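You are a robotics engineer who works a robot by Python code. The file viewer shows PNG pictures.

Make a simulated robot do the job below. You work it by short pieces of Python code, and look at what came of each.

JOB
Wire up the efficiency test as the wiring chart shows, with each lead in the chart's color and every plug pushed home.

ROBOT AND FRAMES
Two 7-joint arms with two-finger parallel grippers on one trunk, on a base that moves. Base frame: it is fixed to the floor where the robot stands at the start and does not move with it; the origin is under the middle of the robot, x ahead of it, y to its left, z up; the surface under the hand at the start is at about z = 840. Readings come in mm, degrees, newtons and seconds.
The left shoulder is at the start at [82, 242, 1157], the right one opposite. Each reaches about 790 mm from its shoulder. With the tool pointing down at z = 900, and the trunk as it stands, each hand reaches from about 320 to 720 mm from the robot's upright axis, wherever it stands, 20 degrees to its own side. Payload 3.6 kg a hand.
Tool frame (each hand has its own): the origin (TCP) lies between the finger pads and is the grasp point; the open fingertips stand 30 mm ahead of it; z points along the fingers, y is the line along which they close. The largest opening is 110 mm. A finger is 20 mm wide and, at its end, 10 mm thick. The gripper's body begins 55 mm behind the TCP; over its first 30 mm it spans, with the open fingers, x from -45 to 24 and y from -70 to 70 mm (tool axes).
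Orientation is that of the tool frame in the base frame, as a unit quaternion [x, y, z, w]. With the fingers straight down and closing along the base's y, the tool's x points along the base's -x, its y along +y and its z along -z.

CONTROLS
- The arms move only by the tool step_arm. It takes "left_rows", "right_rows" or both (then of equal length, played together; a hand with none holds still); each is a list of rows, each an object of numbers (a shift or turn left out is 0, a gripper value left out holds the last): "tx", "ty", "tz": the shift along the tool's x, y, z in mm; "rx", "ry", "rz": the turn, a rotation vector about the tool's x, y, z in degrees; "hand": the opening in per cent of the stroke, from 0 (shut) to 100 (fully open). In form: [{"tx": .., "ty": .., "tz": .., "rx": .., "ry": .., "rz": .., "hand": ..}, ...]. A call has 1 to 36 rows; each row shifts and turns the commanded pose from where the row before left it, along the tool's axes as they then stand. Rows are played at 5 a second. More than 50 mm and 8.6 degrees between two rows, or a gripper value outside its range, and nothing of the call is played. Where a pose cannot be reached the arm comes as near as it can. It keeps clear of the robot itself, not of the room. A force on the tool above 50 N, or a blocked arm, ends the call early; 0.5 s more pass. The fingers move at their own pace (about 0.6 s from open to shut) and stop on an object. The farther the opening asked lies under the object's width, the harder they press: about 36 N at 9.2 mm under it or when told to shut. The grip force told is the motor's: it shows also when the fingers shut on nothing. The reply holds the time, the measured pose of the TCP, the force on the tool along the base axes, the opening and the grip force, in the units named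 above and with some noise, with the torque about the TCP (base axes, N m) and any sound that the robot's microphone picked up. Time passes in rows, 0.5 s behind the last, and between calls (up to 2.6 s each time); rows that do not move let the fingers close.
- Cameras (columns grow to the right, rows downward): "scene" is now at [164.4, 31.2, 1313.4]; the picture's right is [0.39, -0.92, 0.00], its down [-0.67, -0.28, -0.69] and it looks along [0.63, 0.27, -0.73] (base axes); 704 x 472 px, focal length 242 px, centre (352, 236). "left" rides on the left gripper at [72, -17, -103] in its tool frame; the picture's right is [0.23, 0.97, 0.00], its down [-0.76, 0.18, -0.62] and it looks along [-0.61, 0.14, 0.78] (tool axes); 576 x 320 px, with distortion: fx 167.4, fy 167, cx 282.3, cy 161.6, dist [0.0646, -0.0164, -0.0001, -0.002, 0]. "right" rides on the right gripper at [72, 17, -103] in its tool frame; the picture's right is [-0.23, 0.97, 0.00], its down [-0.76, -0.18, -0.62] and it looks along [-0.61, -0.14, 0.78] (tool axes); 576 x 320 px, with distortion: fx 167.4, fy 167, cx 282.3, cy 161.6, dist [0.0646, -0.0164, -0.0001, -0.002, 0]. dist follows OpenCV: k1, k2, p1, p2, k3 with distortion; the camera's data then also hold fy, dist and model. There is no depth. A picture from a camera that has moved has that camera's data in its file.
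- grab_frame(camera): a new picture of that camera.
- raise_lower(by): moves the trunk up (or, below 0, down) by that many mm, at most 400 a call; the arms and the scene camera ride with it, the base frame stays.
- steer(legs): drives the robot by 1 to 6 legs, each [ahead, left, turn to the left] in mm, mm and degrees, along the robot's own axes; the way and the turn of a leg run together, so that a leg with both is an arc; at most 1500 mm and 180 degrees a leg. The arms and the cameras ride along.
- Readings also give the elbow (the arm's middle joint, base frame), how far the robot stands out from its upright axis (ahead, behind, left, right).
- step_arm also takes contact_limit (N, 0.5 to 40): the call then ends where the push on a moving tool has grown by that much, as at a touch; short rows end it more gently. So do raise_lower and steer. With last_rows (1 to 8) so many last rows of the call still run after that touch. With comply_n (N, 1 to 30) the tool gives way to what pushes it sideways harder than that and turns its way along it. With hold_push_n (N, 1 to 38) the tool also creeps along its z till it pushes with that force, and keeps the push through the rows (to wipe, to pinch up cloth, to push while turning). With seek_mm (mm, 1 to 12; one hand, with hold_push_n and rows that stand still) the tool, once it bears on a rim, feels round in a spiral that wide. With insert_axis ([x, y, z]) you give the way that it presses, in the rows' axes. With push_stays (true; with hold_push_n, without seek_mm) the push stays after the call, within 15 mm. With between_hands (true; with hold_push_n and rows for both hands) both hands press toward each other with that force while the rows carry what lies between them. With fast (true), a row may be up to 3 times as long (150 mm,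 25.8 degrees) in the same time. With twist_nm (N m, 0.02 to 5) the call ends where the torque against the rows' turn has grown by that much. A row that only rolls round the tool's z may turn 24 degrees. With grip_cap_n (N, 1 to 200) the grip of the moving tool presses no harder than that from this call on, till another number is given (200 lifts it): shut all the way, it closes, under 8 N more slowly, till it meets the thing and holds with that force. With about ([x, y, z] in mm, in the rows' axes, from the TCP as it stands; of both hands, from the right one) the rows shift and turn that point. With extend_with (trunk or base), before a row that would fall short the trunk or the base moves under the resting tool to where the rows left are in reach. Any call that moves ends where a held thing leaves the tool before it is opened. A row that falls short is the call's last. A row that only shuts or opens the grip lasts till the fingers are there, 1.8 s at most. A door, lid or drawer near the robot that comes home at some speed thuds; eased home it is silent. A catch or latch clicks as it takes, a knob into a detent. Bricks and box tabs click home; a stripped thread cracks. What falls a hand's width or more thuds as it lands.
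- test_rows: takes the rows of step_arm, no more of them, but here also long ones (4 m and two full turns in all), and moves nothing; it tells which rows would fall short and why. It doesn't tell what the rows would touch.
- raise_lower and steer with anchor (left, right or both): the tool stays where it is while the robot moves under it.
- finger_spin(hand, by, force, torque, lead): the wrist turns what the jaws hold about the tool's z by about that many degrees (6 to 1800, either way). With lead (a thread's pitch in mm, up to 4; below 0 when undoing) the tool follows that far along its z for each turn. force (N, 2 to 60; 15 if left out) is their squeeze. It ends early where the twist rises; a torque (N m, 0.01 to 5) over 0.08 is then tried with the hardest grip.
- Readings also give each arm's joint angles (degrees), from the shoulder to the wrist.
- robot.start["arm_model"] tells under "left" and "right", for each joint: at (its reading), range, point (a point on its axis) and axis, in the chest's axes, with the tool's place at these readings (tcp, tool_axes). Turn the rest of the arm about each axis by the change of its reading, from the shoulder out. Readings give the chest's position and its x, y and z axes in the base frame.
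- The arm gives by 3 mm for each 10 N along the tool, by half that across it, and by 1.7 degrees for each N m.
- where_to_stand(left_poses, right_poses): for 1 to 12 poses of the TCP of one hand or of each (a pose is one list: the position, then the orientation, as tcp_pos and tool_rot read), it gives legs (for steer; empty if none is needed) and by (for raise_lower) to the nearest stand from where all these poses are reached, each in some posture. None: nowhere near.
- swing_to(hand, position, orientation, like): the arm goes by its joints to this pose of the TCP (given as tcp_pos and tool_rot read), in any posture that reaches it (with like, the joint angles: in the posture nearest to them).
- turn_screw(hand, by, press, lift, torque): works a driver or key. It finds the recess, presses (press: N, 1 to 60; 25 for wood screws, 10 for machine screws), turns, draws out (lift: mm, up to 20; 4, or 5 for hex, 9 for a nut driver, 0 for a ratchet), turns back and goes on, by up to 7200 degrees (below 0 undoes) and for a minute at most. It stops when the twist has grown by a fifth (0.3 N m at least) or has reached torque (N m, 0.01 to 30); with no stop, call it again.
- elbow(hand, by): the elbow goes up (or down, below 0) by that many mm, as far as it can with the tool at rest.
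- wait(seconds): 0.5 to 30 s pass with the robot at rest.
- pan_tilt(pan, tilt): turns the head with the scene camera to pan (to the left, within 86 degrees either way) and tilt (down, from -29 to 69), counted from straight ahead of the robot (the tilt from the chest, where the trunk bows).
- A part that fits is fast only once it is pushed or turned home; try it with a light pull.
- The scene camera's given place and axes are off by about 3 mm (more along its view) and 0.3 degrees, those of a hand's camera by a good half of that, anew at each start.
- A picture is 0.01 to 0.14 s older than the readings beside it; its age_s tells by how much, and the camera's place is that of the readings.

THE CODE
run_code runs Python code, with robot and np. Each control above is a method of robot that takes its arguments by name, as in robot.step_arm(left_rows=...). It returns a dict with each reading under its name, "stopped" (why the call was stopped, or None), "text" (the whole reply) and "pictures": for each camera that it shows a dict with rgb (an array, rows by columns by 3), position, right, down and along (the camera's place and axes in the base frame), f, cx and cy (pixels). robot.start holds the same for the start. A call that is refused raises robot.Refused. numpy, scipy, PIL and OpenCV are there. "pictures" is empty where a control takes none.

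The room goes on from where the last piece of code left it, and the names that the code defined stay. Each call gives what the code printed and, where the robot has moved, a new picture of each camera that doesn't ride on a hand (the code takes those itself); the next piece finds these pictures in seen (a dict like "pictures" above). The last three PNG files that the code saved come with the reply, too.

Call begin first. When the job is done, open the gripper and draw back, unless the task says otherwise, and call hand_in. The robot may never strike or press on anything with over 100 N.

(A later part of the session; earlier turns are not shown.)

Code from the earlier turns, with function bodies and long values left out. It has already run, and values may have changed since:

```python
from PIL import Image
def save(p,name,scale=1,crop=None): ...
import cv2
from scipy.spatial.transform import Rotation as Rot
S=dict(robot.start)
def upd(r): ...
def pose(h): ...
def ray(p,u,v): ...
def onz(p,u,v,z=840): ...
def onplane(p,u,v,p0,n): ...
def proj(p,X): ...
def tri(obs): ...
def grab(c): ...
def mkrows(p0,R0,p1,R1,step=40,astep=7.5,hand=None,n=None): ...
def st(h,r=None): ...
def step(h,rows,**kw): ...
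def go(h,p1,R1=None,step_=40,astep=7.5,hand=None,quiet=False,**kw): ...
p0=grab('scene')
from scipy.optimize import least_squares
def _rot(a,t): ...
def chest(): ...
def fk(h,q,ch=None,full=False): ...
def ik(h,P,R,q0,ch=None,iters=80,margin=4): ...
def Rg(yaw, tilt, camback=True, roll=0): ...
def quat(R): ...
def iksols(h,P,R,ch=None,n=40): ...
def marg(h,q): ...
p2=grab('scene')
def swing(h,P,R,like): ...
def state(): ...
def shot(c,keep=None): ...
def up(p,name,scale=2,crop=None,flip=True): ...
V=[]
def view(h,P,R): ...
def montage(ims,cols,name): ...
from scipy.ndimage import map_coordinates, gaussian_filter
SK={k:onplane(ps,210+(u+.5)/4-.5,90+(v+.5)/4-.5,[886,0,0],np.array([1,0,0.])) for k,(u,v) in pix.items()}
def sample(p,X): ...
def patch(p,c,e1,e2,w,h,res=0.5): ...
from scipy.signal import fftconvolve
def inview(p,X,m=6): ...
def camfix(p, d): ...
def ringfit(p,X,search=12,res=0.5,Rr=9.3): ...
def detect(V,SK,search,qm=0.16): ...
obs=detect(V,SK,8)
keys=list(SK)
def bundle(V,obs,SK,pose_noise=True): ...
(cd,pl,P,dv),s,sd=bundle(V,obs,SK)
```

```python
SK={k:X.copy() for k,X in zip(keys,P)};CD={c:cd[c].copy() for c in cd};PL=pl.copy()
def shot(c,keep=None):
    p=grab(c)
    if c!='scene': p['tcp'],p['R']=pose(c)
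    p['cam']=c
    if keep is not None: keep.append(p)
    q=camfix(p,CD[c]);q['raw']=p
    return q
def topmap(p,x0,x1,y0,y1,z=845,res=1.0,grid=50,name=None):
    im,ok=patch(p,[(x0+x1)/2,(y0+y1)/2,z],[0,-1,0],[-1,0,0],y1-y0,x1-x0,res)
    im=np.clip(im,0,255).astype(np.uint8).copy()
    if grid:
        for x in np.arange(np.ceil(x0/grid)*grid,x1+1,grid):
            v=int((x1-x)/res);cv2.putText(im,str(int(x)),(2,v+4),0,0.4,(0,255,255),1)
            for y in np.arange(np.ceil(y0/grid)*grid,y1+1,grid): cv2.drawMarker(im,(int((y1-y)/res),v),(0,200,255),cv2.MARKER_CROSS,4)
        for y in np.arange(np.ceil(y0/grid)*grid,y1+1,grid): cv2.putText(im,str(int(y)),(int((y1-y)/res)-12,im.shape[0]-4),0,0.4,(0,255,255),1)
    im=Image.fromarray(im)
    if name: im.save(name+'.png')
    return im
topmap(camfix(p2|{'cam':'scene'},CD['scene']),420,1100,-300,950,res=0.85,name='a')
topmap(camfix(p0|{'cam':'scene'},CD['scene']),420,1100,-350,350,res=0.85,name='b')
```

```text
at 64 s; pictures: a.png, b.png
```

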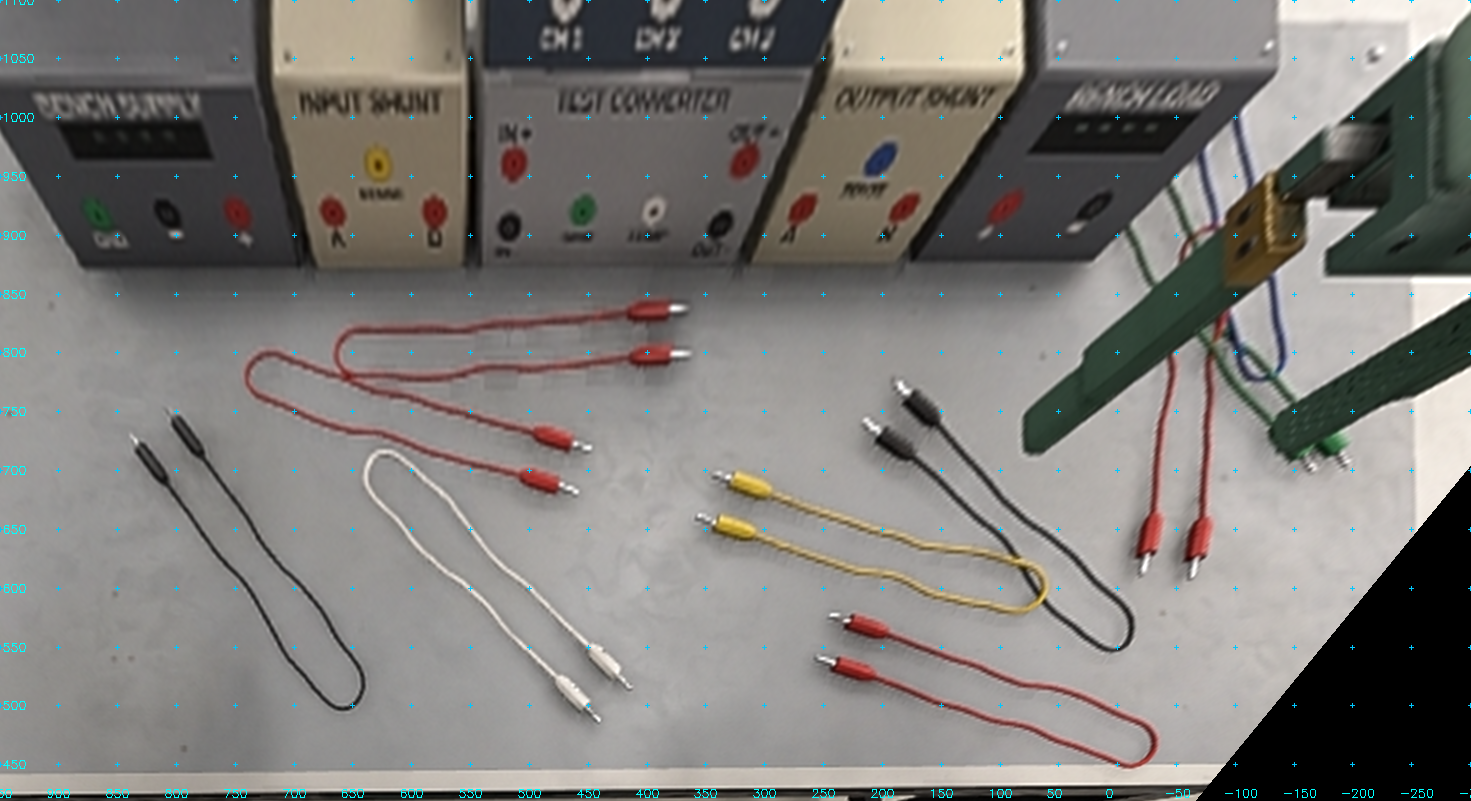

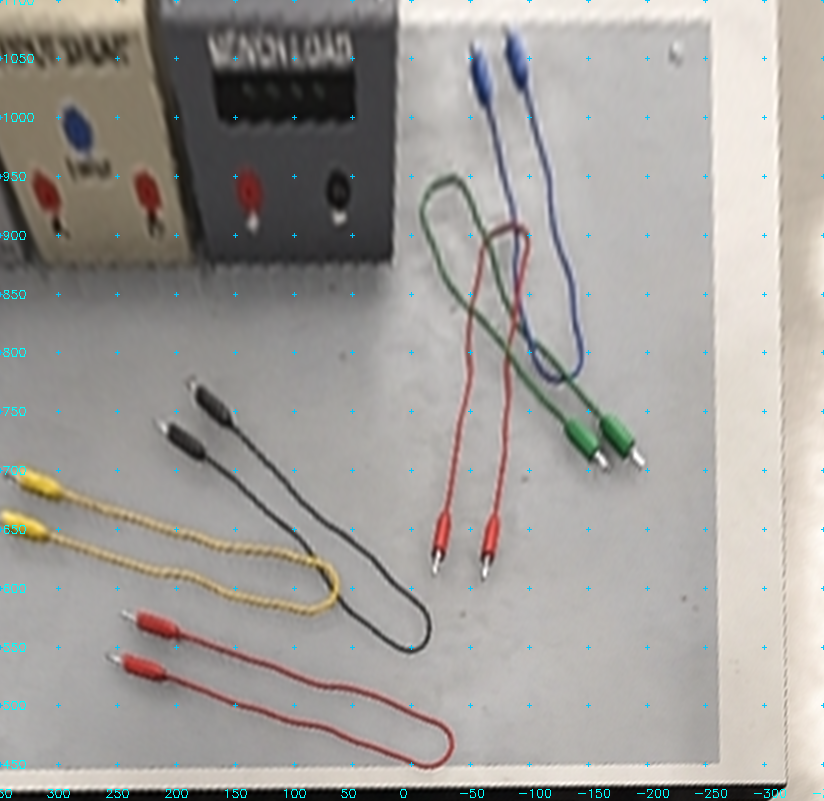

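```python
def grip(h,mm,n=3,**kw):
    return upd(robot.step_arm(**{h+'_rows':[{'hand':float(np.clip(mm/110*100,0,100))}]+[{}]*(n-1)},**kw))
def touch(h,d,dist,lim=3,stepmm=1.5,**kw):
    p0,R0=pose(h);d=np.array(d,float)
    rows=mkrows(p0,R0,p0+d*dist,R0,step=stepmm)
    r=step(h,rows,contact_limit=lim,**kw);st(h);return r
grip('left',0)
go('left',[640,900,900],Rg(0,0));go('left',[640,900,880],Rg(0,0))
r=touch('left',[0,0,-1],16,stepmm=1);print(r['text'])
state();st('left')
go('left',[640,900,900],Rg(0,33));go('left',[640,900,880],Rg(0,33))
r=touch('left',[0,0,-1],16,stepmm=1)
state();st('left')
a=shot('left');up(a,'a')
go('left',[640,900,900],Rg(0,33))
```

```text
left pos [639.5, 901.1, 902.2] q [-0.001, 1.0, -0.003, 0.001] F [-0.2, -0.2, 0.6] M [0.03, 0.01, 0.04] gap 0.0 gf 27.9 stop: None
left pos [638.7, 899.5, 877.8] q [0.001, 1.0, 0.003, -0.005] F [0.6, 1.2, -1.0] M [0.0, -0.01, 0.01] gap 0.0 gf 28.1 stop: None
left pos [642.3, 899.2, 870.7] q [0.0, 1.0, 0.002, -0.004] F [0.4, -1.8, 0.9] M [-0.07, -0.07, -0.01] gap 0.0 gf 27.8 stop: stopped in row 11 (left hand): the force on the tool changed by as much as was asked; the commanded pose now lies on the row's line, as far along as the tool got
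time_s: 70.2
left_tcp_pos: [642.3, 899.2, 870.7]
left_tool_rot: [0.0, 1.0, 0.002, -0.004]
left_contact_force: [0.4, -1.8, 0.9]
left_moment: [-0.07, -0.07, -0.01]
left_finger_gap: 0.0
left_gripper_force: 27.8
left_joint angles: [76.0, 62.9, -77.7, 104.5, 109.0, -101.7, 72.6]
left_elbow: [410.3, 1061.6, 1092.2]
right_tcp_pos: [714.2, 196.8, 1046.9]
right_tool_rot: [0.001, 0.966, 0.001, 0.258]
right_contact_force: [0.2, -0.5, 0.6]
right_moment: [-0.02, -0.01, 0.0]
right_finger_gap: 109.9
right_gripper_force: 0.1
right_joint angles: [92.3, 69.8, -70.8, 111.1, 101.1, -95.1, 69.9]
right_elbow: [388.6, 33.0, 1152.1]
left joints allow a turn about the tool's z of: [250.0, -100.0]
trunk travel left (down, up): [-275.0, 488.0]
robot x, y, heading: [170.7, 558.0, 0.2]
stands out: [565.0, 328.0, 576.0, 596.0]
chest position: [233.8, 558.4, 1161.1]
chest axes: [[0.9853, 0.0029, -0.171], [-0.0029, 1.0, 0.0001], [0.171, 0.0004, 0.9853]]
head pan, tilt: [0.1, 55.0]
stopped in row 11 (left hand): the force on the tool changed by as much as was asked; the commanded pose now lies on the row's line, as far along as the tool got
left pos [642.2, 899.6, 870.7] q [0.0, 1.0, 0.001, -0.003] F [0.9, -1.2, 0.3] M [-0.04, -0.08, -0.02] gap 0.0 gf 28.5 stop: None
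left pos [638.9, 898.7, 899.1] q [0.001, 0.958, 0.003, 0.286] F [0.3, 0.3, 1.1] M [0.01, -0.01, 0.01] gap 0.0 gf 27.6 stop: None
left pos [640.1, 900.5, 880.7] q [0.0, 0.96, -0.003, 0.282] F [0.1, -0.8, 0.0] M [0.01, -0.04, 0.0] gap 0.0 gf 28.1 stop: None
left pos [641.6, 900.7, 870.8] q [-0.001, 0.96, -0.002, 0.282] F [-0.4, -0.4, 1.5] M [0.01, 0.01, 0.0] gap 0.0 gf 27.6 stop: stopped in row 14 (left hand): the force on the tool changed by as much as was asked; the commanded pose now lies on the row's line, as far along as the tool got
left pos [641.4, 900.7, 870.8] q [0.0, 0.959, -0.002, 0.282] F [0.7, 0.7, 1.9] M [0.02, -0.02, 0.0] gap 0.0 gf 28.4 stop: None
left pos [637.6, 900.6, 900.7] q [0.0, 0.958, 0.002, 0.286] F [0.1, 0.1, 1.1] M [0.02, 0.04, -0.02] gap 0.0 gf 28.5 stop: None
at 77 s; pictures: scene, a.png
```

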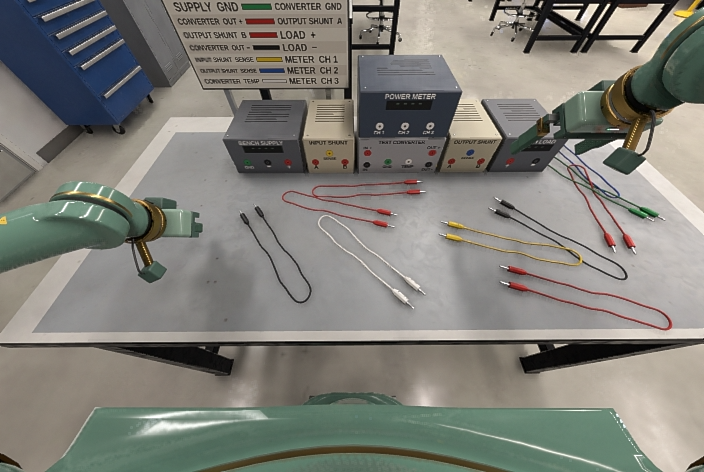

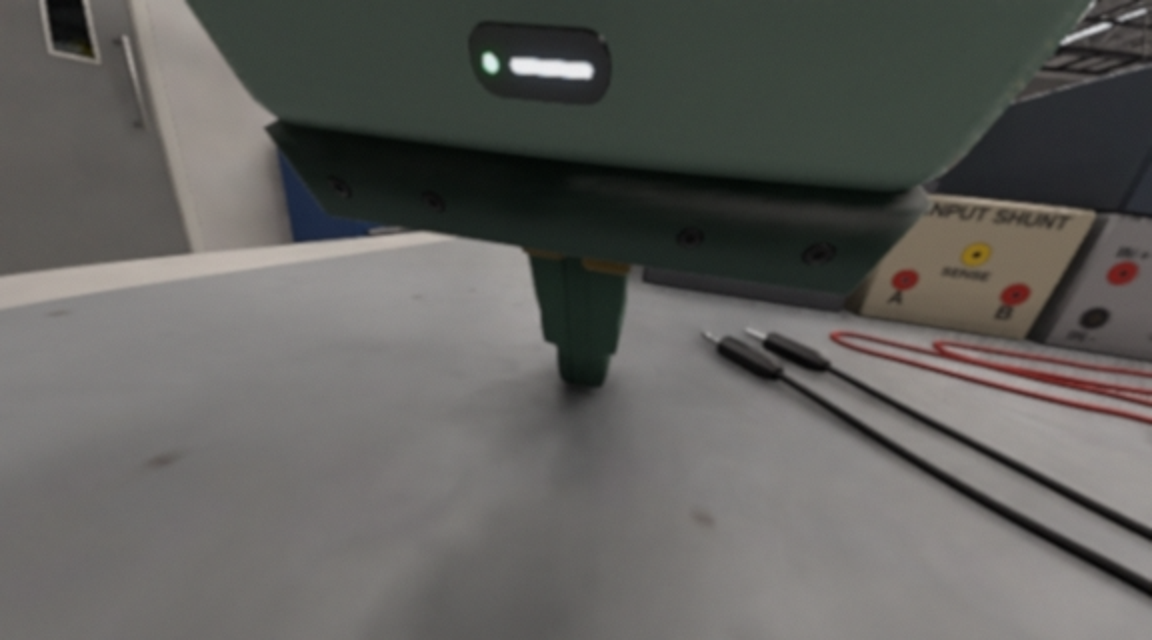

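```python
ZT=840.2
for k in SK: SK[k][2]+=0.5
def perr(h,P,R):
    p,Rr=pose(h);return np.array(P)-p,np.degrees(Rot.from_matrix(R@Rr.T).as_rotvec())
def fine(h,P,R,tol=0.6,atol=0.35,n=5,verbose=False,**kw):
    for i in range(n):
        e,a=perr(h,P,R)
        if verbose: print('  err',e,a)
        if np.linalg.norm(e)<tol and np.linalg.norm(a)<atol: break
        if np.linalg.norm(e)>15: print('fine: far off',e,a);break
        p0,R0=pose(h);r=step(h,mkrows(p0,R0,P,R)+[{}]*2,**kw)
        if r['stopped']: st(h);break
    return perr(h,P,R)
def goto(h,P,R=None,step_=40,astep=7.5,hand=None,tol=None,verbose=False,**kw):
    p0,R0=pose(h)
    if R is None:R=R0
    r=step(h,mkrows(p0,R0,P,R,step_,astep,hand)+[{}]*2,**kw)
    if r['stopped'] or 'out of reach' in r['text']:
        st(h);print([l for l in r['text'].split('\n') if 'reach' in l]);return False
    if tol: fine(h,P,R,tol,verbose=verbose)
    e,a=perr(h,P,R)
    if np.linalg.norm(e)>6: print('goto off',e,a);return False
    return True
W=[]
goto('left',[700,830,930],Rg(0,33),hand=100)
goto('left',[760,770,900],Rg(-50,45),tol=0.5,verbose=True);a=shot('left');W.append(a)
goto('left',[760,845,900],Rg(36,40),tol=0.5,verbose=True);b=shot('left');W.append(b)
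up(a,'a',2.5);up(b,'b',2.5)
montage([topmap(p,670,770,760,860,z=846,res=0.16,grid=10) for p in W],2,'c')
```

```text
err [-1.4 -0.2  1.3] [ 0.33 -0.   -0.06]
  err [-0.5  0.2  0.1] [-0.1  -0.08 -0.09]
  err [1.9 0.1 0. ] [-0.1  -0.08 -0.09]
  err [-0.9  1.7 -1.1] [-0.1  -0.08 -0.09]
  err [ 0.9 -1.8  0.5] [ 0.28 -0.05  0.33]
  err [ 1.2 -2.1 -0.1] [-0.15  0.44 -0.09]
  err [-0.1 -0.2  0.3] [ 0.24 -0.3  -0.17]
  err [-0.4  0.   0.2] [-0.    0.07  0.19]
at 89 s; pictures: scene, a.png, b.png, c.png
```

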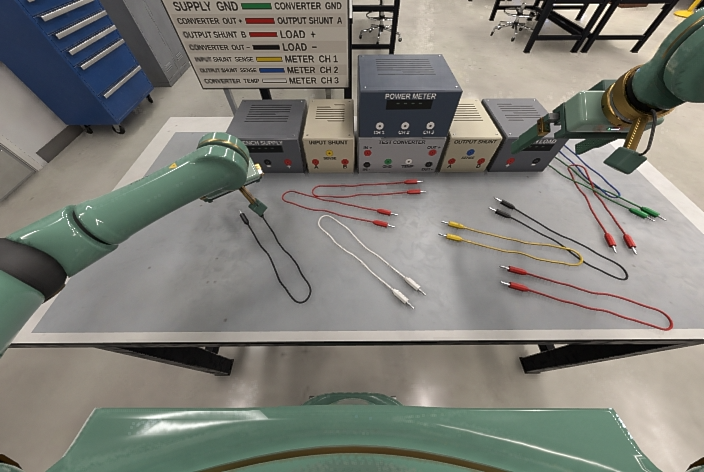

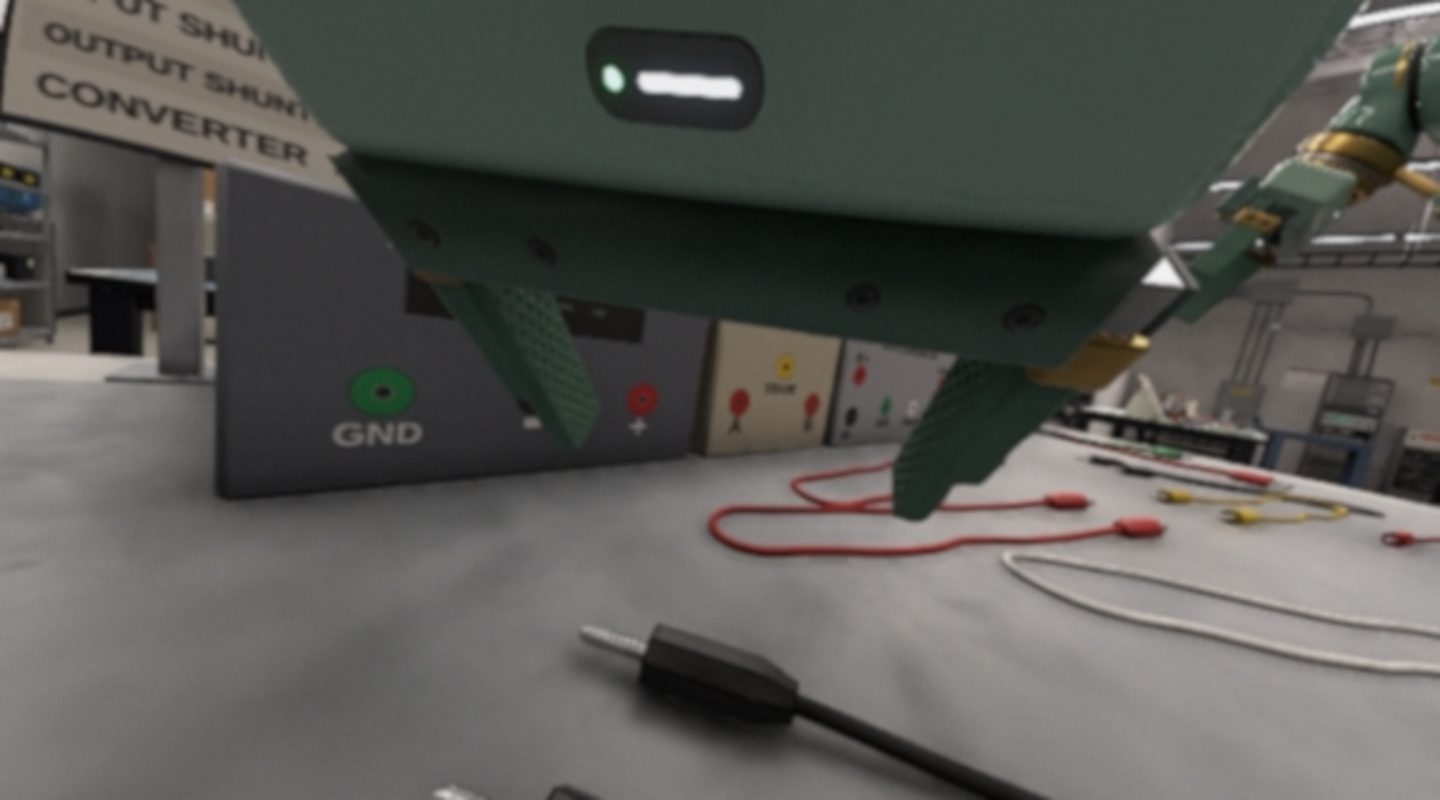

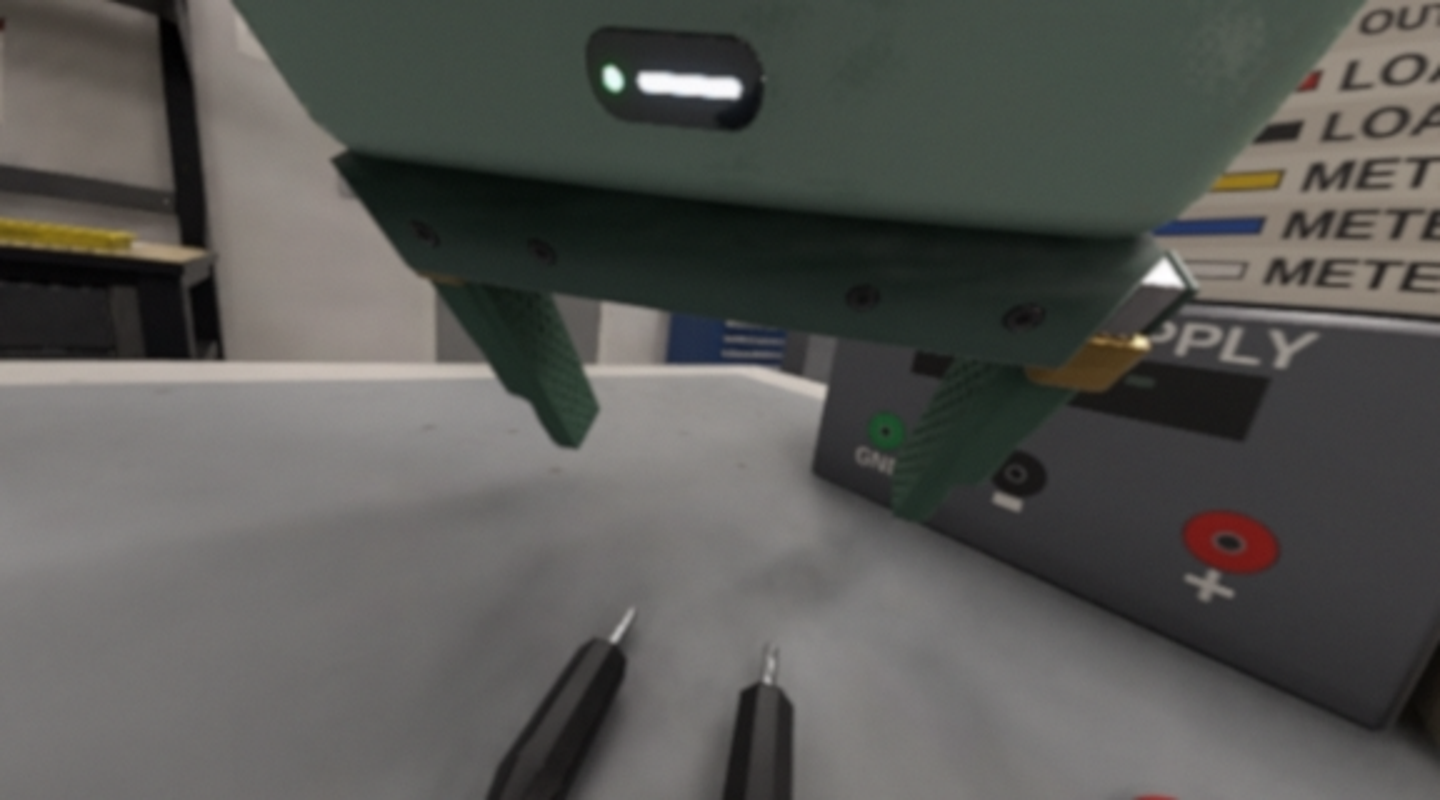

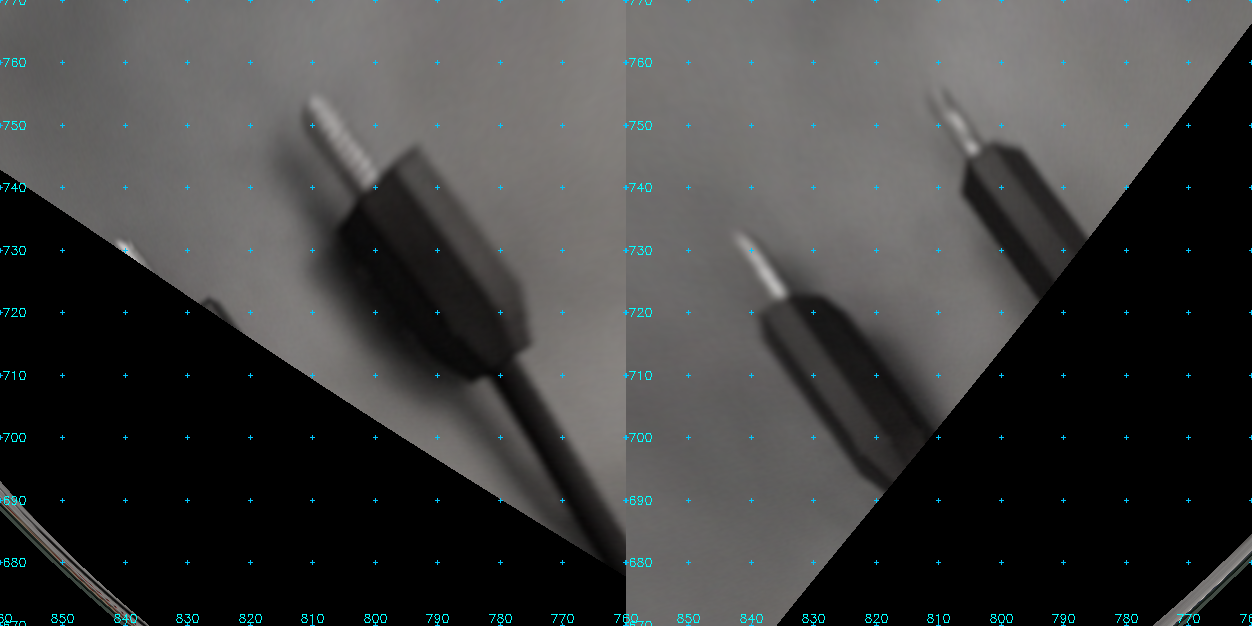

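```python
TH=32;BACK=22;HA=5.6
def dirv(yaw): return np.array([np.cos(np.radians(yaw)),np.sin(np.radians(yaw)),0])
def grasp_pose(F,yaw,th=None,back=None):
    R=Rg(yaw,TH if th is None else th);C=np.array([F[0],F[1],ZT])-(BACK if back is None else back)*dirv(yaw)
    return C-R@np.array([10,0,30.]),R
def plug_pts(F,d,part):
    d=d/np.linalg.norm(d);e1=np.cross([0,0,1.],d);e1/=np.linalg.norm(e1);e2=np.cross(d,e1)
    t=np.linspace(0,2*np.pi,24,endpoint=False);c=np.outer(np.cos(t),e1)+np.outer(np.sin(t),e2)
    rings={'body':[(0,5.8),(-27,5.8),(-35.4,3.5)],'pin':[(0,2),(16,2),(17.7,1)]}[part]
    return np.vstack([F+s*d+r*c for s,r in rings])
def outline(p,F,d,part):
    uv=proj(p,plug_pts(F,d,part)).astype(np.float32);return cv2.convexHull(uv)[:,0,:]
def zoom(p,X,half=40,scale=6,plugs=(),marks=(),flip=None):
    u,v=proj(p,X);u0,v0=int(u-half),int(v-half)
    M=np.array([[scale,0,-u0*scale],[0,scale,-v0*scale]],float)
    im=cv2.warpAffine(p['rgb'],M,(2*half*scale,2*half*scale),flags=cv2.INTER_CUBIC)
    for F,d in plugs:
        for part in('body','pin'):
            o=(outline(p,np.array(F,float),np.array(d,float),part)-[u0,v0])*scale
            cv2.polylines(im,[np.round(o*16).astype(np.int32)],True,(0,255,255),1,cv2.LINE_AA,4)
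    for m in marks:
        w=(proj(p,np.array(m,float))-[u0,v0])*scale;cv2.drawMarker(im,(int(round(w[0])),int(round(w[1]))),(255,0,255),cv2.MARKER_CROSS,9)
    if flip is None: flip=p['down'][2]>0
    im=Image.fromarray(im)
    return im.rotate(180) if flip else im
F=np.array([740,800.5,ZT+HA]);yaw=35.8
P,R=grasp_pose(F,yaw)
goto('left',P+[0,0,25],R,hand=32/1.1,tol=0.8)
a=shot('left')
montage([zoom(a,F-10*dirv(yaw),plugs=[(F,dirv(yaw))]),zoom(W[0],F-10*dirv(yaw),half=60,scale=4,plugs=[(F,dirv(yaw))])],2,'a');st('left')
```

```text
left pos [716.8, 783.4, 894.9] q [-0.295, 0.915, 0.084, 0.263] F [0.3, -0.7, -0.7] M [-0.01, 0.04, 0.06] gap 31.9 gf 0.0 stop: None
at 94 s; pictures: scene, a.png
```

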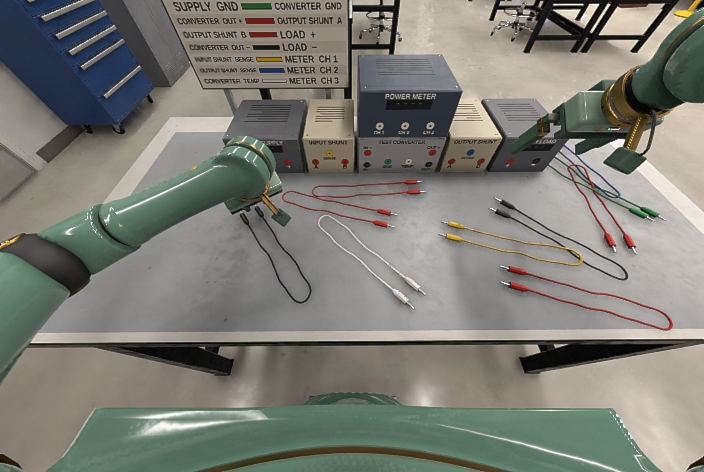

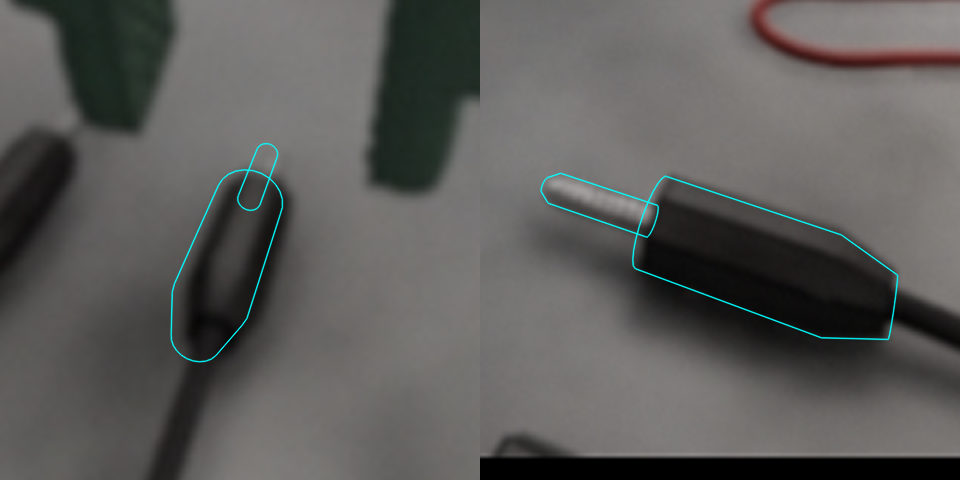

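```python
def descend_grip(h,P,R):
    goto(h,P+[0,0,5],R,tol=0.8)
    r=touch(h,[0,0,-1],9,lim=2.5,stepmm=1)
    grip(h,0,4);st(h)
    return pose(h)
Pg,Rgp=descend_grip('left',P,R)
print(Pg-P)
a=shot('left')
goto('left',Pg+[0,0,40],R,step_=10);st('left')
b=shot('left')
Ft=R.T@(F-P);dt=R.T@dirv(yaw);print(Ft,dt)
def held(h,Ft,dt):
    p,Rr=pose(h);return p+Rr@Ft,Rr@dt
Fh,dh=held('left',Ft,dt)
montage([zoom(a,F-10*dirv(yaw)),zoom(b,Fh-10*dh),zoom(b,Fh-10*dh,plugs=[(Fh,dh)])],3,'a')
```

```text
left pos [717.3, 782.4, 871.1] q [-0.296, 0.914, 0.085, 0.264] F [-0.5, 0.9, 0.8] M [-0.01, 0.01, -0.04] gap 31.9 gf 0.0 stop: stopped in row 9 (left hand): the force on the tool changed by as much as was asked; the commanded pose now lies on the row's line, as far along as the tool got
left pos [717.5, 782.3, 871.2] q [-0.296, 0.914, 0.085, 0.264] F [-0.6, 0.3, 2.0] M [0.07, -0.04, 0.01] gap 10.7 gf 36.0 stop: None
[ 1.36 -0.99  0.26]
left pos [716.5, 782.9, 911.2] q [-0.296, 0.914, 0.085, 0.263] F [-0.4, 0.5, -0.9] M [0.02, 0.0, 0.02] gap 10.7 gf 36.2 stop: None
[-11.62  -0.    36.91] [-0.85 -0.    0.53]
at 100 s; pictures: scene, a.png
```

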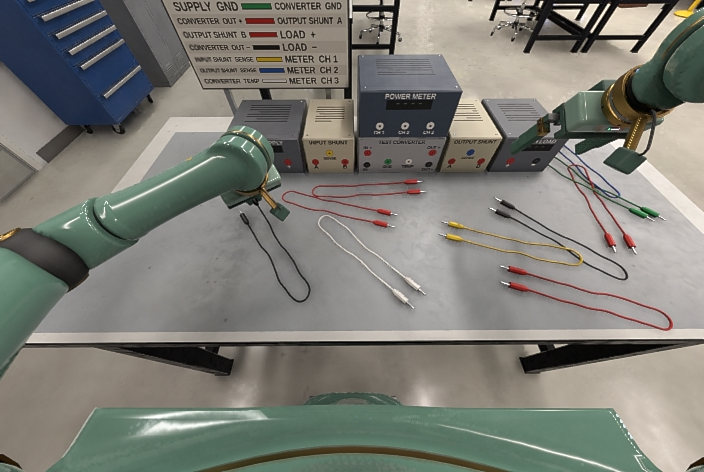

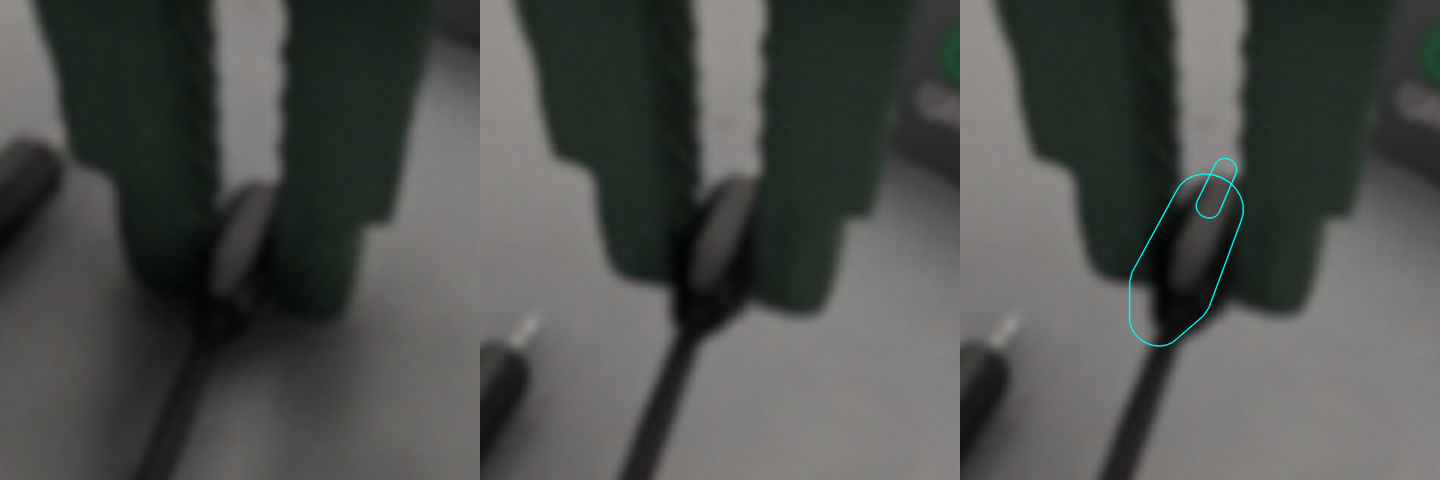

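```python
def toolpatch(p,x,y0,w,z0,hh,res=0.1):
    c=p['tcp']+p['R']@np.array([x,y0,z0]);return patch(p,c,-p['R'][:,1],p['R'][:,2],w,hh,res)[0]
def finger_edges(p,x,z0=20,hh=8,w=170):
    im=toolpatch(p,x,0,w,z0,hh,0.1).mean(0);ys=w/2-np.arange(im.shape[0])*0.1
    g=(im[:,1]-0.5*(im[:,0]+im[:,2]))/(im.sum(1)+1)
    L=gaussian_filter(im[:,0],3);dg=np.gradient(L)
    from scipy.signal import find_peaks
    pk,_=find_peaks(np.abs(dg),height=0.8*1.0,distance=20)
    return [(round(float(ys[i]),1),round(float(dg[i]),1)) for i in pk]
for p in (camfix(V[3],CD['left']),camfix(V[2],CD['left']),W[1]):
    print('L',finger_edges(p,-9),finger_edges(p,9))
print('held',finger_edges(b,9,w=60),finger_edges(b,-9,w=60,z0=8))
pr=shot('right')
print('R',finger_edges(pr,-9),finger_edges(pr,9))
ims=[Image.fromarray(np.clip(toolpatch(p,0,0,170,10,60,0.15),0,255).astype(np.uint8)) for p in(camfix(V[3],CD['left']),pr)]
montage(ims,1,'a')
```

```text
L [(54.9, 2.6), (25.7, -3.4), (6.6, 2.1), (1.8, -1.1), (-5.4, 1.0), (-7.5, -0.9), (-54.8, -3.0), (-83.5, 2.6)] [(64.7, -3.1), (50.6, 1.8), (19.6, -3.0), (-52.5, 0.8)]
L [(54.9, 3.5), (21.5, -2.1), (-82.6, 0.8)] [(64.3, -3.6), (50.6, 2.3), (16.8, -1.8), (0.8, 2.1), (-11.2, -1.0), (-14.1, -2.1)]
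L [(52.5, 3.2), (-29.6, -3.5), (-43.2, 1.8), (-45.3, -0.9), (-50.5, -1.2)] [(62.0, -3.4), (48.5, 2.0)]
held [(12.6, -4.3), (3.5, -0.9), (0.3, 2.1), (-4.2, -1.4), (-18.7, 4.4)] [(27.2, -4.8), (3.6, 4.8), (-5.4, -5.1)]
R [(65.9, 1.2), (54.8, 7.1), (11.6, -1.5), (5.6, -6.6), (0.4, 3.2), (-4.2, 1.0), (-53.8, -3.7)] [(81.7, -1.9), (78.8, -1.1), (76.6, 1.1), (72.0, 1.3), (69.4, -1.3), (64.2, -4.1), (55.2, 1.2), (52.6, 2.7), (5.9, -6.0), (1.3, 1.4), (-10.7, -2.6), (-63.9, 3.8), (-80.5, 1.1)]
at 100 s; pictures: a.png
```

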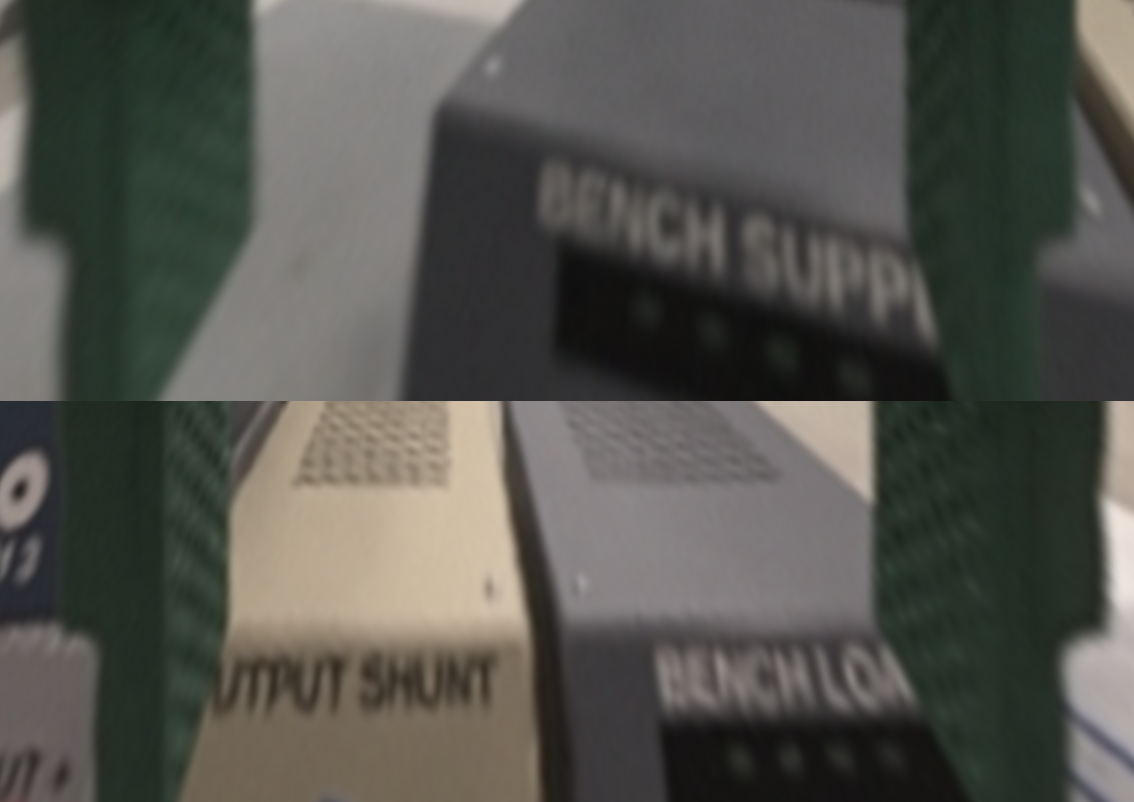

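```python
def cit(p):
    p=p.get('raw',p)
    return p['R'].T@(p['position']-p['tcp']),p['R'].T@p['along']*100,p['R'].T@p['right']*100,p['age_s']
for p in V[:-1]+W+[a,b]: print(p['cam'],*cit(p))
for i in range(4):
    state();p=shot('left');print(S['left_tcp_pos'],S['left_tool_rot'],*cit(p),finger_edges(p,9,w=60))
```

```text
left [  71.9   -17.75 -100.66] [-60.72  14.22  78.17] [22.73 97.38 -0.06] 0.022
right [  74.43   17.55 -100.92] [-60.7  -14.2   78.19] [-22.78  97.37   0.02] 0.04
left [  71.92  -15.76 -102.1 ] [-60.85  14.17  78.09] [22.67 97.4  -0.02] 0.046
left [  71.93  -16.14 -102.01] [-60.69  14.3   78.19] [22.86 97.35 -0.07] 0.021
left [  72.47  -14.87 -101.92] [-60.87  14.    78.1 ] [22.58 97.41  0.15] 0.033
right [  72.     18.6  -102.89] [-60.63 -13.93  78.29] [-22.58  97.41  -0.16] 0.026
right [  71.85   17.53 -102.96] [-60.61 -14.17  78.26] [-22.65  97.41   0.1 ] 0.052
right [  72.02   17.29 -101.72] [-60.65 -14.43  78.18] [-22.85  97.35   0.24] 0.028
right [  72.07   16.32 -103.16] [-60.79 -14.3   78.11] [-22.87  97.36   0.02] 0.04
right [  72.76   16.38 -103.25] [-60.8  -14.16  78.12] [-22.73  97.38  -0.05] 0.033
right [  72.59   14.86 -103.38] [-60.84 -14.28  78.07] [-22.8   97.37   0.04] 0.026
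right [  73.13   16.52 -101.3 ] [-60.58 -14.31  78.26] [-22.82  97.35   0.12] 0.037
left [  71.34  -16.63 -102.81] [-60.71  13.95  78.23] [22.65 97.4   0.22] 0.043
left [  72.26  -16.12 -101.79] [-60.73  14.49  78.1 ] [23.07 97.31 -0.11] 0.037
left [  71.79  -16.62 -101.22] [-61.01  13.93  77.99] [22.73 97.38  0.38] 0.045
left [  73.8   -15.39 -103.91] [-60.62  14.16  78.26] [22.73 97.38 -0.03] 0.035
left [  71.34  -17.75 -102.69] [-60.61  14.26  78.24] [22.73 97.38 -0.12] 0.025
left [  72.84  -17.11 -102.94] [-60.77  14.26  78.13] [22.78 97.37 -0.04] 0.037
left [  71.35  -18.51 -102.36] [-60.7   14.13  78.21] [22.64 97.39 -0.02] 0.043
[716.5, 782.9, 911.1] [-0.296, 0.914, 0.085, 0.263] [  71.41  -18.51 -102.28] [-60.72  14.14  78.19] [22.62 97.4  -0.03] 0.023 [(12.7, -4.2), (3.4, -1.0), (0.2, 2.2), (-4.2, -1.5), (-18.8, 4.5)]
[716.5, 782.9, 911.0] [-0.296, 0.914, 0.085, 0.263] [  71.41  -18.51 -102.28] [-60.72  14.13  78.18] [22.62 97.4  -0.04] 0.035 [(12.7, -4.1), (3.3, -0.9), (0.1, 2.0), (-4.1, -1.5), (-18.7, 4.4)]
[716.5, 782.9, 911.0] [-0.296, 0.914, 0.085, 0.263] [  71.41  -18.51 -102.28] [-60.72  14.14  78.19] [22.62 97.4  -0.03] 0.048 [(12.7, -4.1), (3.4, -0.9), (0.2, 2.1), (-4.1, -1.4), (-18.7, 4.3)]
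[716.5, 782.9, 911.0] [-0.296, 0.914, 0.085, 0.263] [  71.41  -18.51 -102.28] [-60.72  14.14  78.19] [22.63 97.41 -0.03] 0.027 [(12.7, -4.1), (3.4, -0.9), (0.2, 2.1), (-4.3, -1.4), (-18.7, 4.3)]
at 102 s; pictures: scene
```

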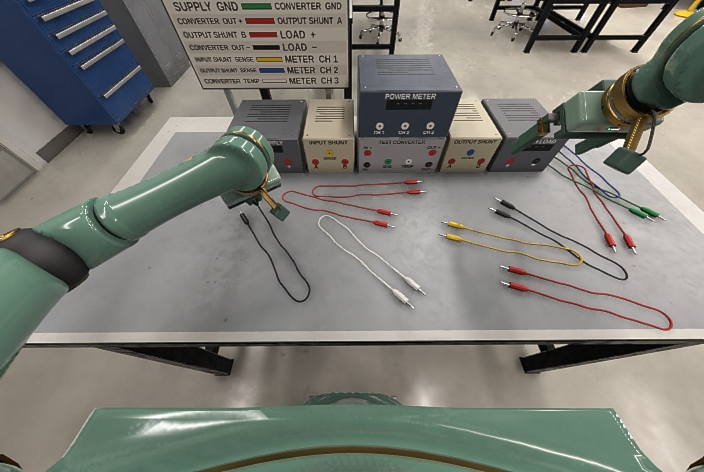

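```python
allp=[p.get('raw',p) for p in V[:-1]+W+[a,b,pr]]
def camA(p): return np.stack([p['right'],p['down'],p['along']],1)
for c in('left','right'):
    ps_=[p for p in allp if p['cam']==c]
    print(c,len(ps_),np.mean([cit(p)[0] for p in ps_],0),np.std([cit(p)[0] for p in ps_],0),Rot.from_matrix([p['R'].T@camA(p) for p in ps_]).mean().as_matrix().T*100)
# per-view pose residual with loose priors, against the solved sockets
for i,p in enumerate(V[:-1]):
    o=[x for x in obs if x[0]==i]
    if len(o)<6: continue
    X=np.array([P_ for P_ in [SK[x[1]]-[0,0,.5] for x in o]]);uv=np.array([x[2] for x in o])
    f=lambda d:np.r_[(proj(camfix(p,CD[p['cam']]+d),X)-uv).ravel()/0.06,d/np.array([2,2,2,.1,.1,.1])]
    d=least_squares(f,np.zeros(6),loss='soft_l1').x
    A=p['R'].T@camA(p);m=np.array([72.2,-16.7 if p['cam']=='left' else 16.7,-102.4])
    print(i,p['cam'],'cam resid (tool axes)',A@d[:3],d[3:],' tcp-cam mismatch',cit(p)[0]-m)
```

```text
left 11 [  72.09  -16.6  -102.22] [0.71 1.05 0.84] [[ 22.74  97.38   0.03]
 [-76.1   17.79 -62.38]
 [-60.75  14.17  78.15]]
right 9 [  72.48   16.91 -102.45] [0.84 0.99 0.86] [[-22.76  97.37   0.05]
 [-76.15 -17.77 -62.33]
 [-60.69 -14.23  78.2 ]]
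0 left cam resid (tool axes) [-0.03  0.22 -0.34] [ 0.02  0.04 -0.01]  tcp-cam mismatch [-0.3  -1.05  1.74]
1 right cam resid (tool axes) [-1.46 -0.1  -0.34] [-0.04 -0.07 -0.01]  tcp-cam mismatch [2.23 0.85 1.48]
5 right cam resid (tool axes) [ 0.3  -1.74  0.17] [ 0.02 -0.06 -0.  ]  tcp-cam mismatch [-0.2   1.9  -0.49]
8 right cam resid (tool axes) [0.45 0.46 0.16] [0.09 0.05 0.03]  tcp-cam mismatch [-0.13 -0.38 -0.76]
9 right cam resid (tool axes) [0.19 0.01 1.2 ] [ 0.1  -0.01 -0.05]  tcp-cam mismatch [ 0.56 -0.32 -0.85]
10 right cam resid (tool axes) [ 0.09  0.76 -0.61] [0.   0.02 0.02]  tcp-cam mismatch [ 0.39 -1.84 -0.98]
11 right cam resid (tool axes) [ 0.43 -0.07 -0.39] [-0.09  0.02 -0.03]  tcp-cam mismatch [ 0.93 -0.18  1.1 ]
12 left cam resid (tool axes) [ 0.43 -0.25  0.59] [ 0.04 -0.01  0.01]  tcp-cam mismatch [-0.86  0.07 -0.41]
13 left cam resid (tool axes) [-0.38 -0.33 -0.26] [-0.04 -0.03  0.03]  tcp-cam mismatch [0.06 0.58 0.61]
14 left cam resid (tool axes) [0.57 0.78 0.02] [0.   0.02 0.05]  tcp-cam mismatch [-0.41  0.08  1.18]
at 102 s; pictures: none, as the robot has not moved
```

```python
MT={'left':np.array([72.25,-16.75,-102.35]),'right':np.array([72.25,16.75,-102.35])}
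MA={}
for c,sg in(('left',1),('right',-1)):
    MA[c]=Rot.from_matrix(np.array([[sg*.2275,.9738,0],[-.7613,sg*.1778,-.6235],[-.6072,sg*.142,.7818]]).T).as_matrix()
def withpose(p,P,R):
    # picture with the camera pose that belongs to tool pose P,R
    raw=dict(p.get('raw',p));c=raw['cam'];raw['position']=P+R@MT[c];raw['right'],raw['down'],raw['along']=(R@MA[c]).T
    q=camfix(raw,CD[c]);q['tcp'],q['R']=P,R;q['raw']=p.get('raw',p);return q
def shot(c):
    p=grab(c);p['cam']=c
    if c=='scene':
        q=camfix(p,CD[c]);q['raw']=p;return q
    P1,R1=pose(c);p['tcp'],p['R']=P1,R1
    R2=Rot.from_matrix(camA(p)@MA[c].T).as_matrix();R=Rot.from_matrix([R1,R2]).mean().as_matrix();P2=p['position']-R@MT[c]
    return withpose(p,(P1+P2)/2,R)
def est(h):
    p=shot(h);return p['tcp'],p['R']
CMD={}
def sync(h=None):
    for k in ([h] if h else ['left','right']): CMD[k]=est(k)
def integ(P,R,rows):
    for w in rows:
        P=P+R@np.array([w.get(k,0) for k in('tx','ty','tz')]);R=R@Rot.from_rotvec(np.radians([w.get(k,0) for k in('rx','ry','rz')])).as_matrix()
    return P,R
def step(h,rows,**kw):
    for i in range(0,len(rows),36):
        r=upd(robot.step_arm(**{h+'_rows':rows[i:i+36]},**kw))
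        if r['stopped'] or 'out of reach' in r['text'] or 'hold_push_n' in kw or 'comply_n' in kw:
            sync(h)
            if r['stopped'] or 'out of reach' in r['text']: break
        else: CMD[h]=integ(*CMD[h],rows[i:i+36])
    return r
def goto(h,P,R=None,step_=40,astep=7.5,hand=None,fix=False,**kw):
    p0,R0=CMD[h];P=np.array(P,float)
    if R is None:R=R0
    r=step(h,mkrows(p0,R0,P,R,step_,astep,hand)+[{}],**kw)
    if r['stopped'] or 'out of reach' in r['text']:
        st(h);print([l for l in r['text'].split('\n') if 'reach' in l]);return False
    pe,Re=est(h);e=P-pe
    if np.linalg.norm(e)>4: print('goto off',e);CMD[h]=(pe,Re);return False
    if fix and np.linalg.norm(e)>1.2:
        CMD[h]=(P-0.7*e,R);step(h,mkrows(*CMD[h],P,R)+[{}],**kw)
    return True
def touch(h,d,dist,lim=3,stepmm=1.5,**kw):
    p0,R0=CMD[h];rows=mkrows(p0,R0,p0+np.array(d,float)*dist,R0,step=stepmm)
    return step(h,rows,contact_limit=lim,**kw)
def descend_grip(h,P,R):
    goto(h,P+[0,0,5],R,fix=True)
    r=touch(h,[0,0,-1],9,lim=2.5,stepmm=1)
    grip(h,0,4);st(h)
    return CMD[h]
sync()
I3=np.eye(3)
for p in (V[3],b): print('L',finger_edges(withpose(p,np.zeros(3),I3),-9),finger_edges(withpose(p,np.zeros(3),I3),9))
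print('R',finger_edges(withpose(pr,np.zeros(3),I3),-9),finger_edges(withpose(pr,np.zeros(3),I3),9))
YAW=0.49;NV=dirv(YAW);RI=Rg(YAW,TH)
def ins_pose(k,Ft,gap,R=None):
    # tool pose that puts the plug's shoulder gap mm before socket k
    R=RI if R is None else R
    return SK[k]-gap*NV-R@Ft,R
P,R=ins_pose('cIM',Ft,18+20)
goto('left',[730,760,940],RI,step_=20);goto('left',[790,530,930],RI,step_=20);goto('left',P,R,step_=15,fix=True);st('left')
```

```text
L [(54.3, 2.6), (25.1, -3.4), (5.9, 2.1), (1.1, -1.1), (-6.1, 1.0), (-8.3, -0.9), (-55.8, -3.0), (-84.4, 2.5)] [(64.2, -3.1), (50.1, 1.8), (18.9, -3.0), (-53.4, 0.8)]
L [(30.0, -4.2), (5.6, 4.5), (-3.6, -4.7), (-21.0, 2.1), (-84.4, 1.1)] [(15.0, -4.4), (5.6, -0.9), (2.2, 2.2), (-2.5, -1.6), (-17.0, 4.5)]
R [(66.0, 1.2), (54.8, 6.9), (9.9, 1.4), (5.4, -6.6), (0.3, 3.3), (-4.6, 1.0), (-54.6, -3.7)] [(82.0, -1.8), (79.2, -1.2), (77.0, 1.0), (72.2, 1.5), (69.5, -1.2), (64.3, -4.0), (55.3, 1.2), (52.4, 2.6), (5.6, -6.2), (1.0, 1.4), (-11.1, -2.6), (-64.8, 3.7), (-79.7, 0.9)]
left pos [809.1, 516.9, 894.9] q [-0.005, 0.962, 0.002, 0.273] F [0.6, -0.5, -0.7] M [0.01, 0.02, -0.03] gap 10.7 gf 35.7 stop: None
at 108 s; pictures: scene
```

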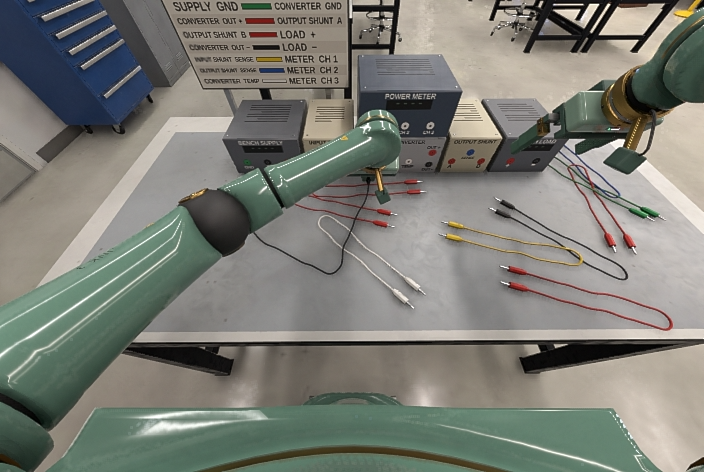

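```python
def avgraw(p):
    if p['cam']=='scene':return p
    c=p['cam'];R2=Rot.from_matrix(camA(p)@MA[c].T).as_matrix();R=Rot.from_matrix([p['R'],R2]).mean().as_matrix();P2=p['position']-R@MT[c]
    q=dict(p);q['position']=(p['tcp']+P2)/2+R@MT[c];q['right'],q['down'],q['along']=(R@MA[c]).T;return q
V2=[avgraw(p) for p in V]
def bundle2(V,obs):
    cams=['left','right','scene'];nv=len(V);oi=[[j for j,o in enumerate(obs) if o[0]==i] for i in range(nv)]
    unpack=lambda x:({c:x[6*i:6*i+6] for i,c in enumerate(cams)},x[18:20],x[20:80].reshape(-1,3),x[80:].reshape(-1,6))
    ref={}
    for c,yy in(('left',-0.85),('right',0.0)):
        q=withpose(b if c=='left' else pr,np.zeros(3),I3);ref[c]=proj(q,np.array([0,yy,20.]))
    def res(x):
        cd,pl,P,dv=unpack(x);out=[]
        for i,p in enumerate(V):
            if not oi[i]:continue
            q=camfix(p,cd[p['cam']]+dv[i]);X=P[[keys.index(obs[j][1]) for j in oi[i]]]
            out.append(((np.atleast_2d(proj(q,X))-np.array([obs[j][2] for j in oi[i]]))/0.08).ravel())
        for c in cams: out.append(cd[c]/(np.array([3,3,5,.4,.4,.4]) if c=='scene' else np.array([1.5,1.5,2.5,.25,.25,.25])))
        for c in ref:
            raw=dict(V[0] if c=='left' else V[1]);raw['position']=MT[c];raw['right'],raw['down'],raw['along']=MA[c].T
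            X=onplane(camfix(raw,cd[c]),*ref[c],[0,0,20],np.array([0,0,1.]));out.append([X[1]/0.15])
        out.append((P[:,0]-pl[0]-pl[1]*(P[:,1]-450)/1000)/0.4)
        out.append([(P[[keys.index(k) for k in('sM','sP','iA','iB','oA','oB','lP')],2].mean()-ZT-40)/0.7])
        out.append((dv/np.array([.5,.5,.5,.08,.08,.08])).ravel())
        return np.concatenate(out)
    x0=np.r_[np.concatenate([CD[c] for c in cams]),PL,np.array([SK[k] for k in keys]).ravel(),np.zeros(6*nv)]
    s=least_squares(res,x0,loss='soft_l1');return unpack(s.x)
cd2,pl2,P2_,dv2=bundle2(V2,obs)
print(cd2,pl2);print({k:(X-SK[k]).round(1).tolist() for k,X in zip(keys,P2_)})
CD=cd2;PL=pl2;SK={k:X.copy() for k,X in zip(keys,P2_)};YAW=np.degrees(-PL[1]/1000);NV=dirv(YAW);RI=Rg(YAW,TH)
goto('right',[760,320,960],Rg(20,40));goto('right',[815,345,905],Rg(20,40))
o=shot('right');a=shot('left')
Fh,dh=a['tcp']+a['R']@Ft,a['R']@dt
up(o,'a',2)
montage([zoom(o,Fh+8*dh,plugs=[(Fh,dh)],marks=[SK['cIM']]),zoom(o,Fh+8*dh),zoom(a,Fh,plugs=[(Fh,dh)],marks=[SK['cIM']])],3,'b')
```

```text
{'left': array([-0.51, -1.03, -1.65, -0.12,  0.01,  0.2 ]), 'right': array([ 0.99,  0.56, -1.52, -0.13,  0.05,  0.18]), 'scene': array([ 0.82, -1.17, -0.26, -0.19, -0.09,  0.16])} [876.79  -8.98]
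{'sG': [-0.3, 0.4, 0.6], 'sM': [-0.4, 0.6, 0.6], 'sP': [-0.3, 0.6, 0.5], 'iA': [-0.2, 0.6, 0.4], 'iS': [-0.2, 0.6, 0.4], 'iB': [-0.2, 0.6, 0.3], 'cIP': [-0.2, 0.5, 0.2], 'cIM': [-0.2, 0.5, 0.2], 'cG': [-0.1, 0.5, 0.1], 'cT': [-0.1, 0.4, 0.0], 'cOP': [-0.1, 0.3, 0.0], 'cOM': [-0.1, 0.3, -0.0], 'oA': [-0.1, 0.2, -0.1], 'oS': [-0.1, 0.1, -0.1], 'oB': [-0.1, 0.0, -0.2], 'lP': [-0.0, -0.2, -0.3], 'lM': [0.1, -0.5, -0.5], 'm1': [-0.2, 0.4, 0.3], 'm2': [-0.3, 0.4, 0.3], 'm3': [-0.2, 0.3, 0.2]}
at 111 s; pictures: scene, a.png, b.png
```

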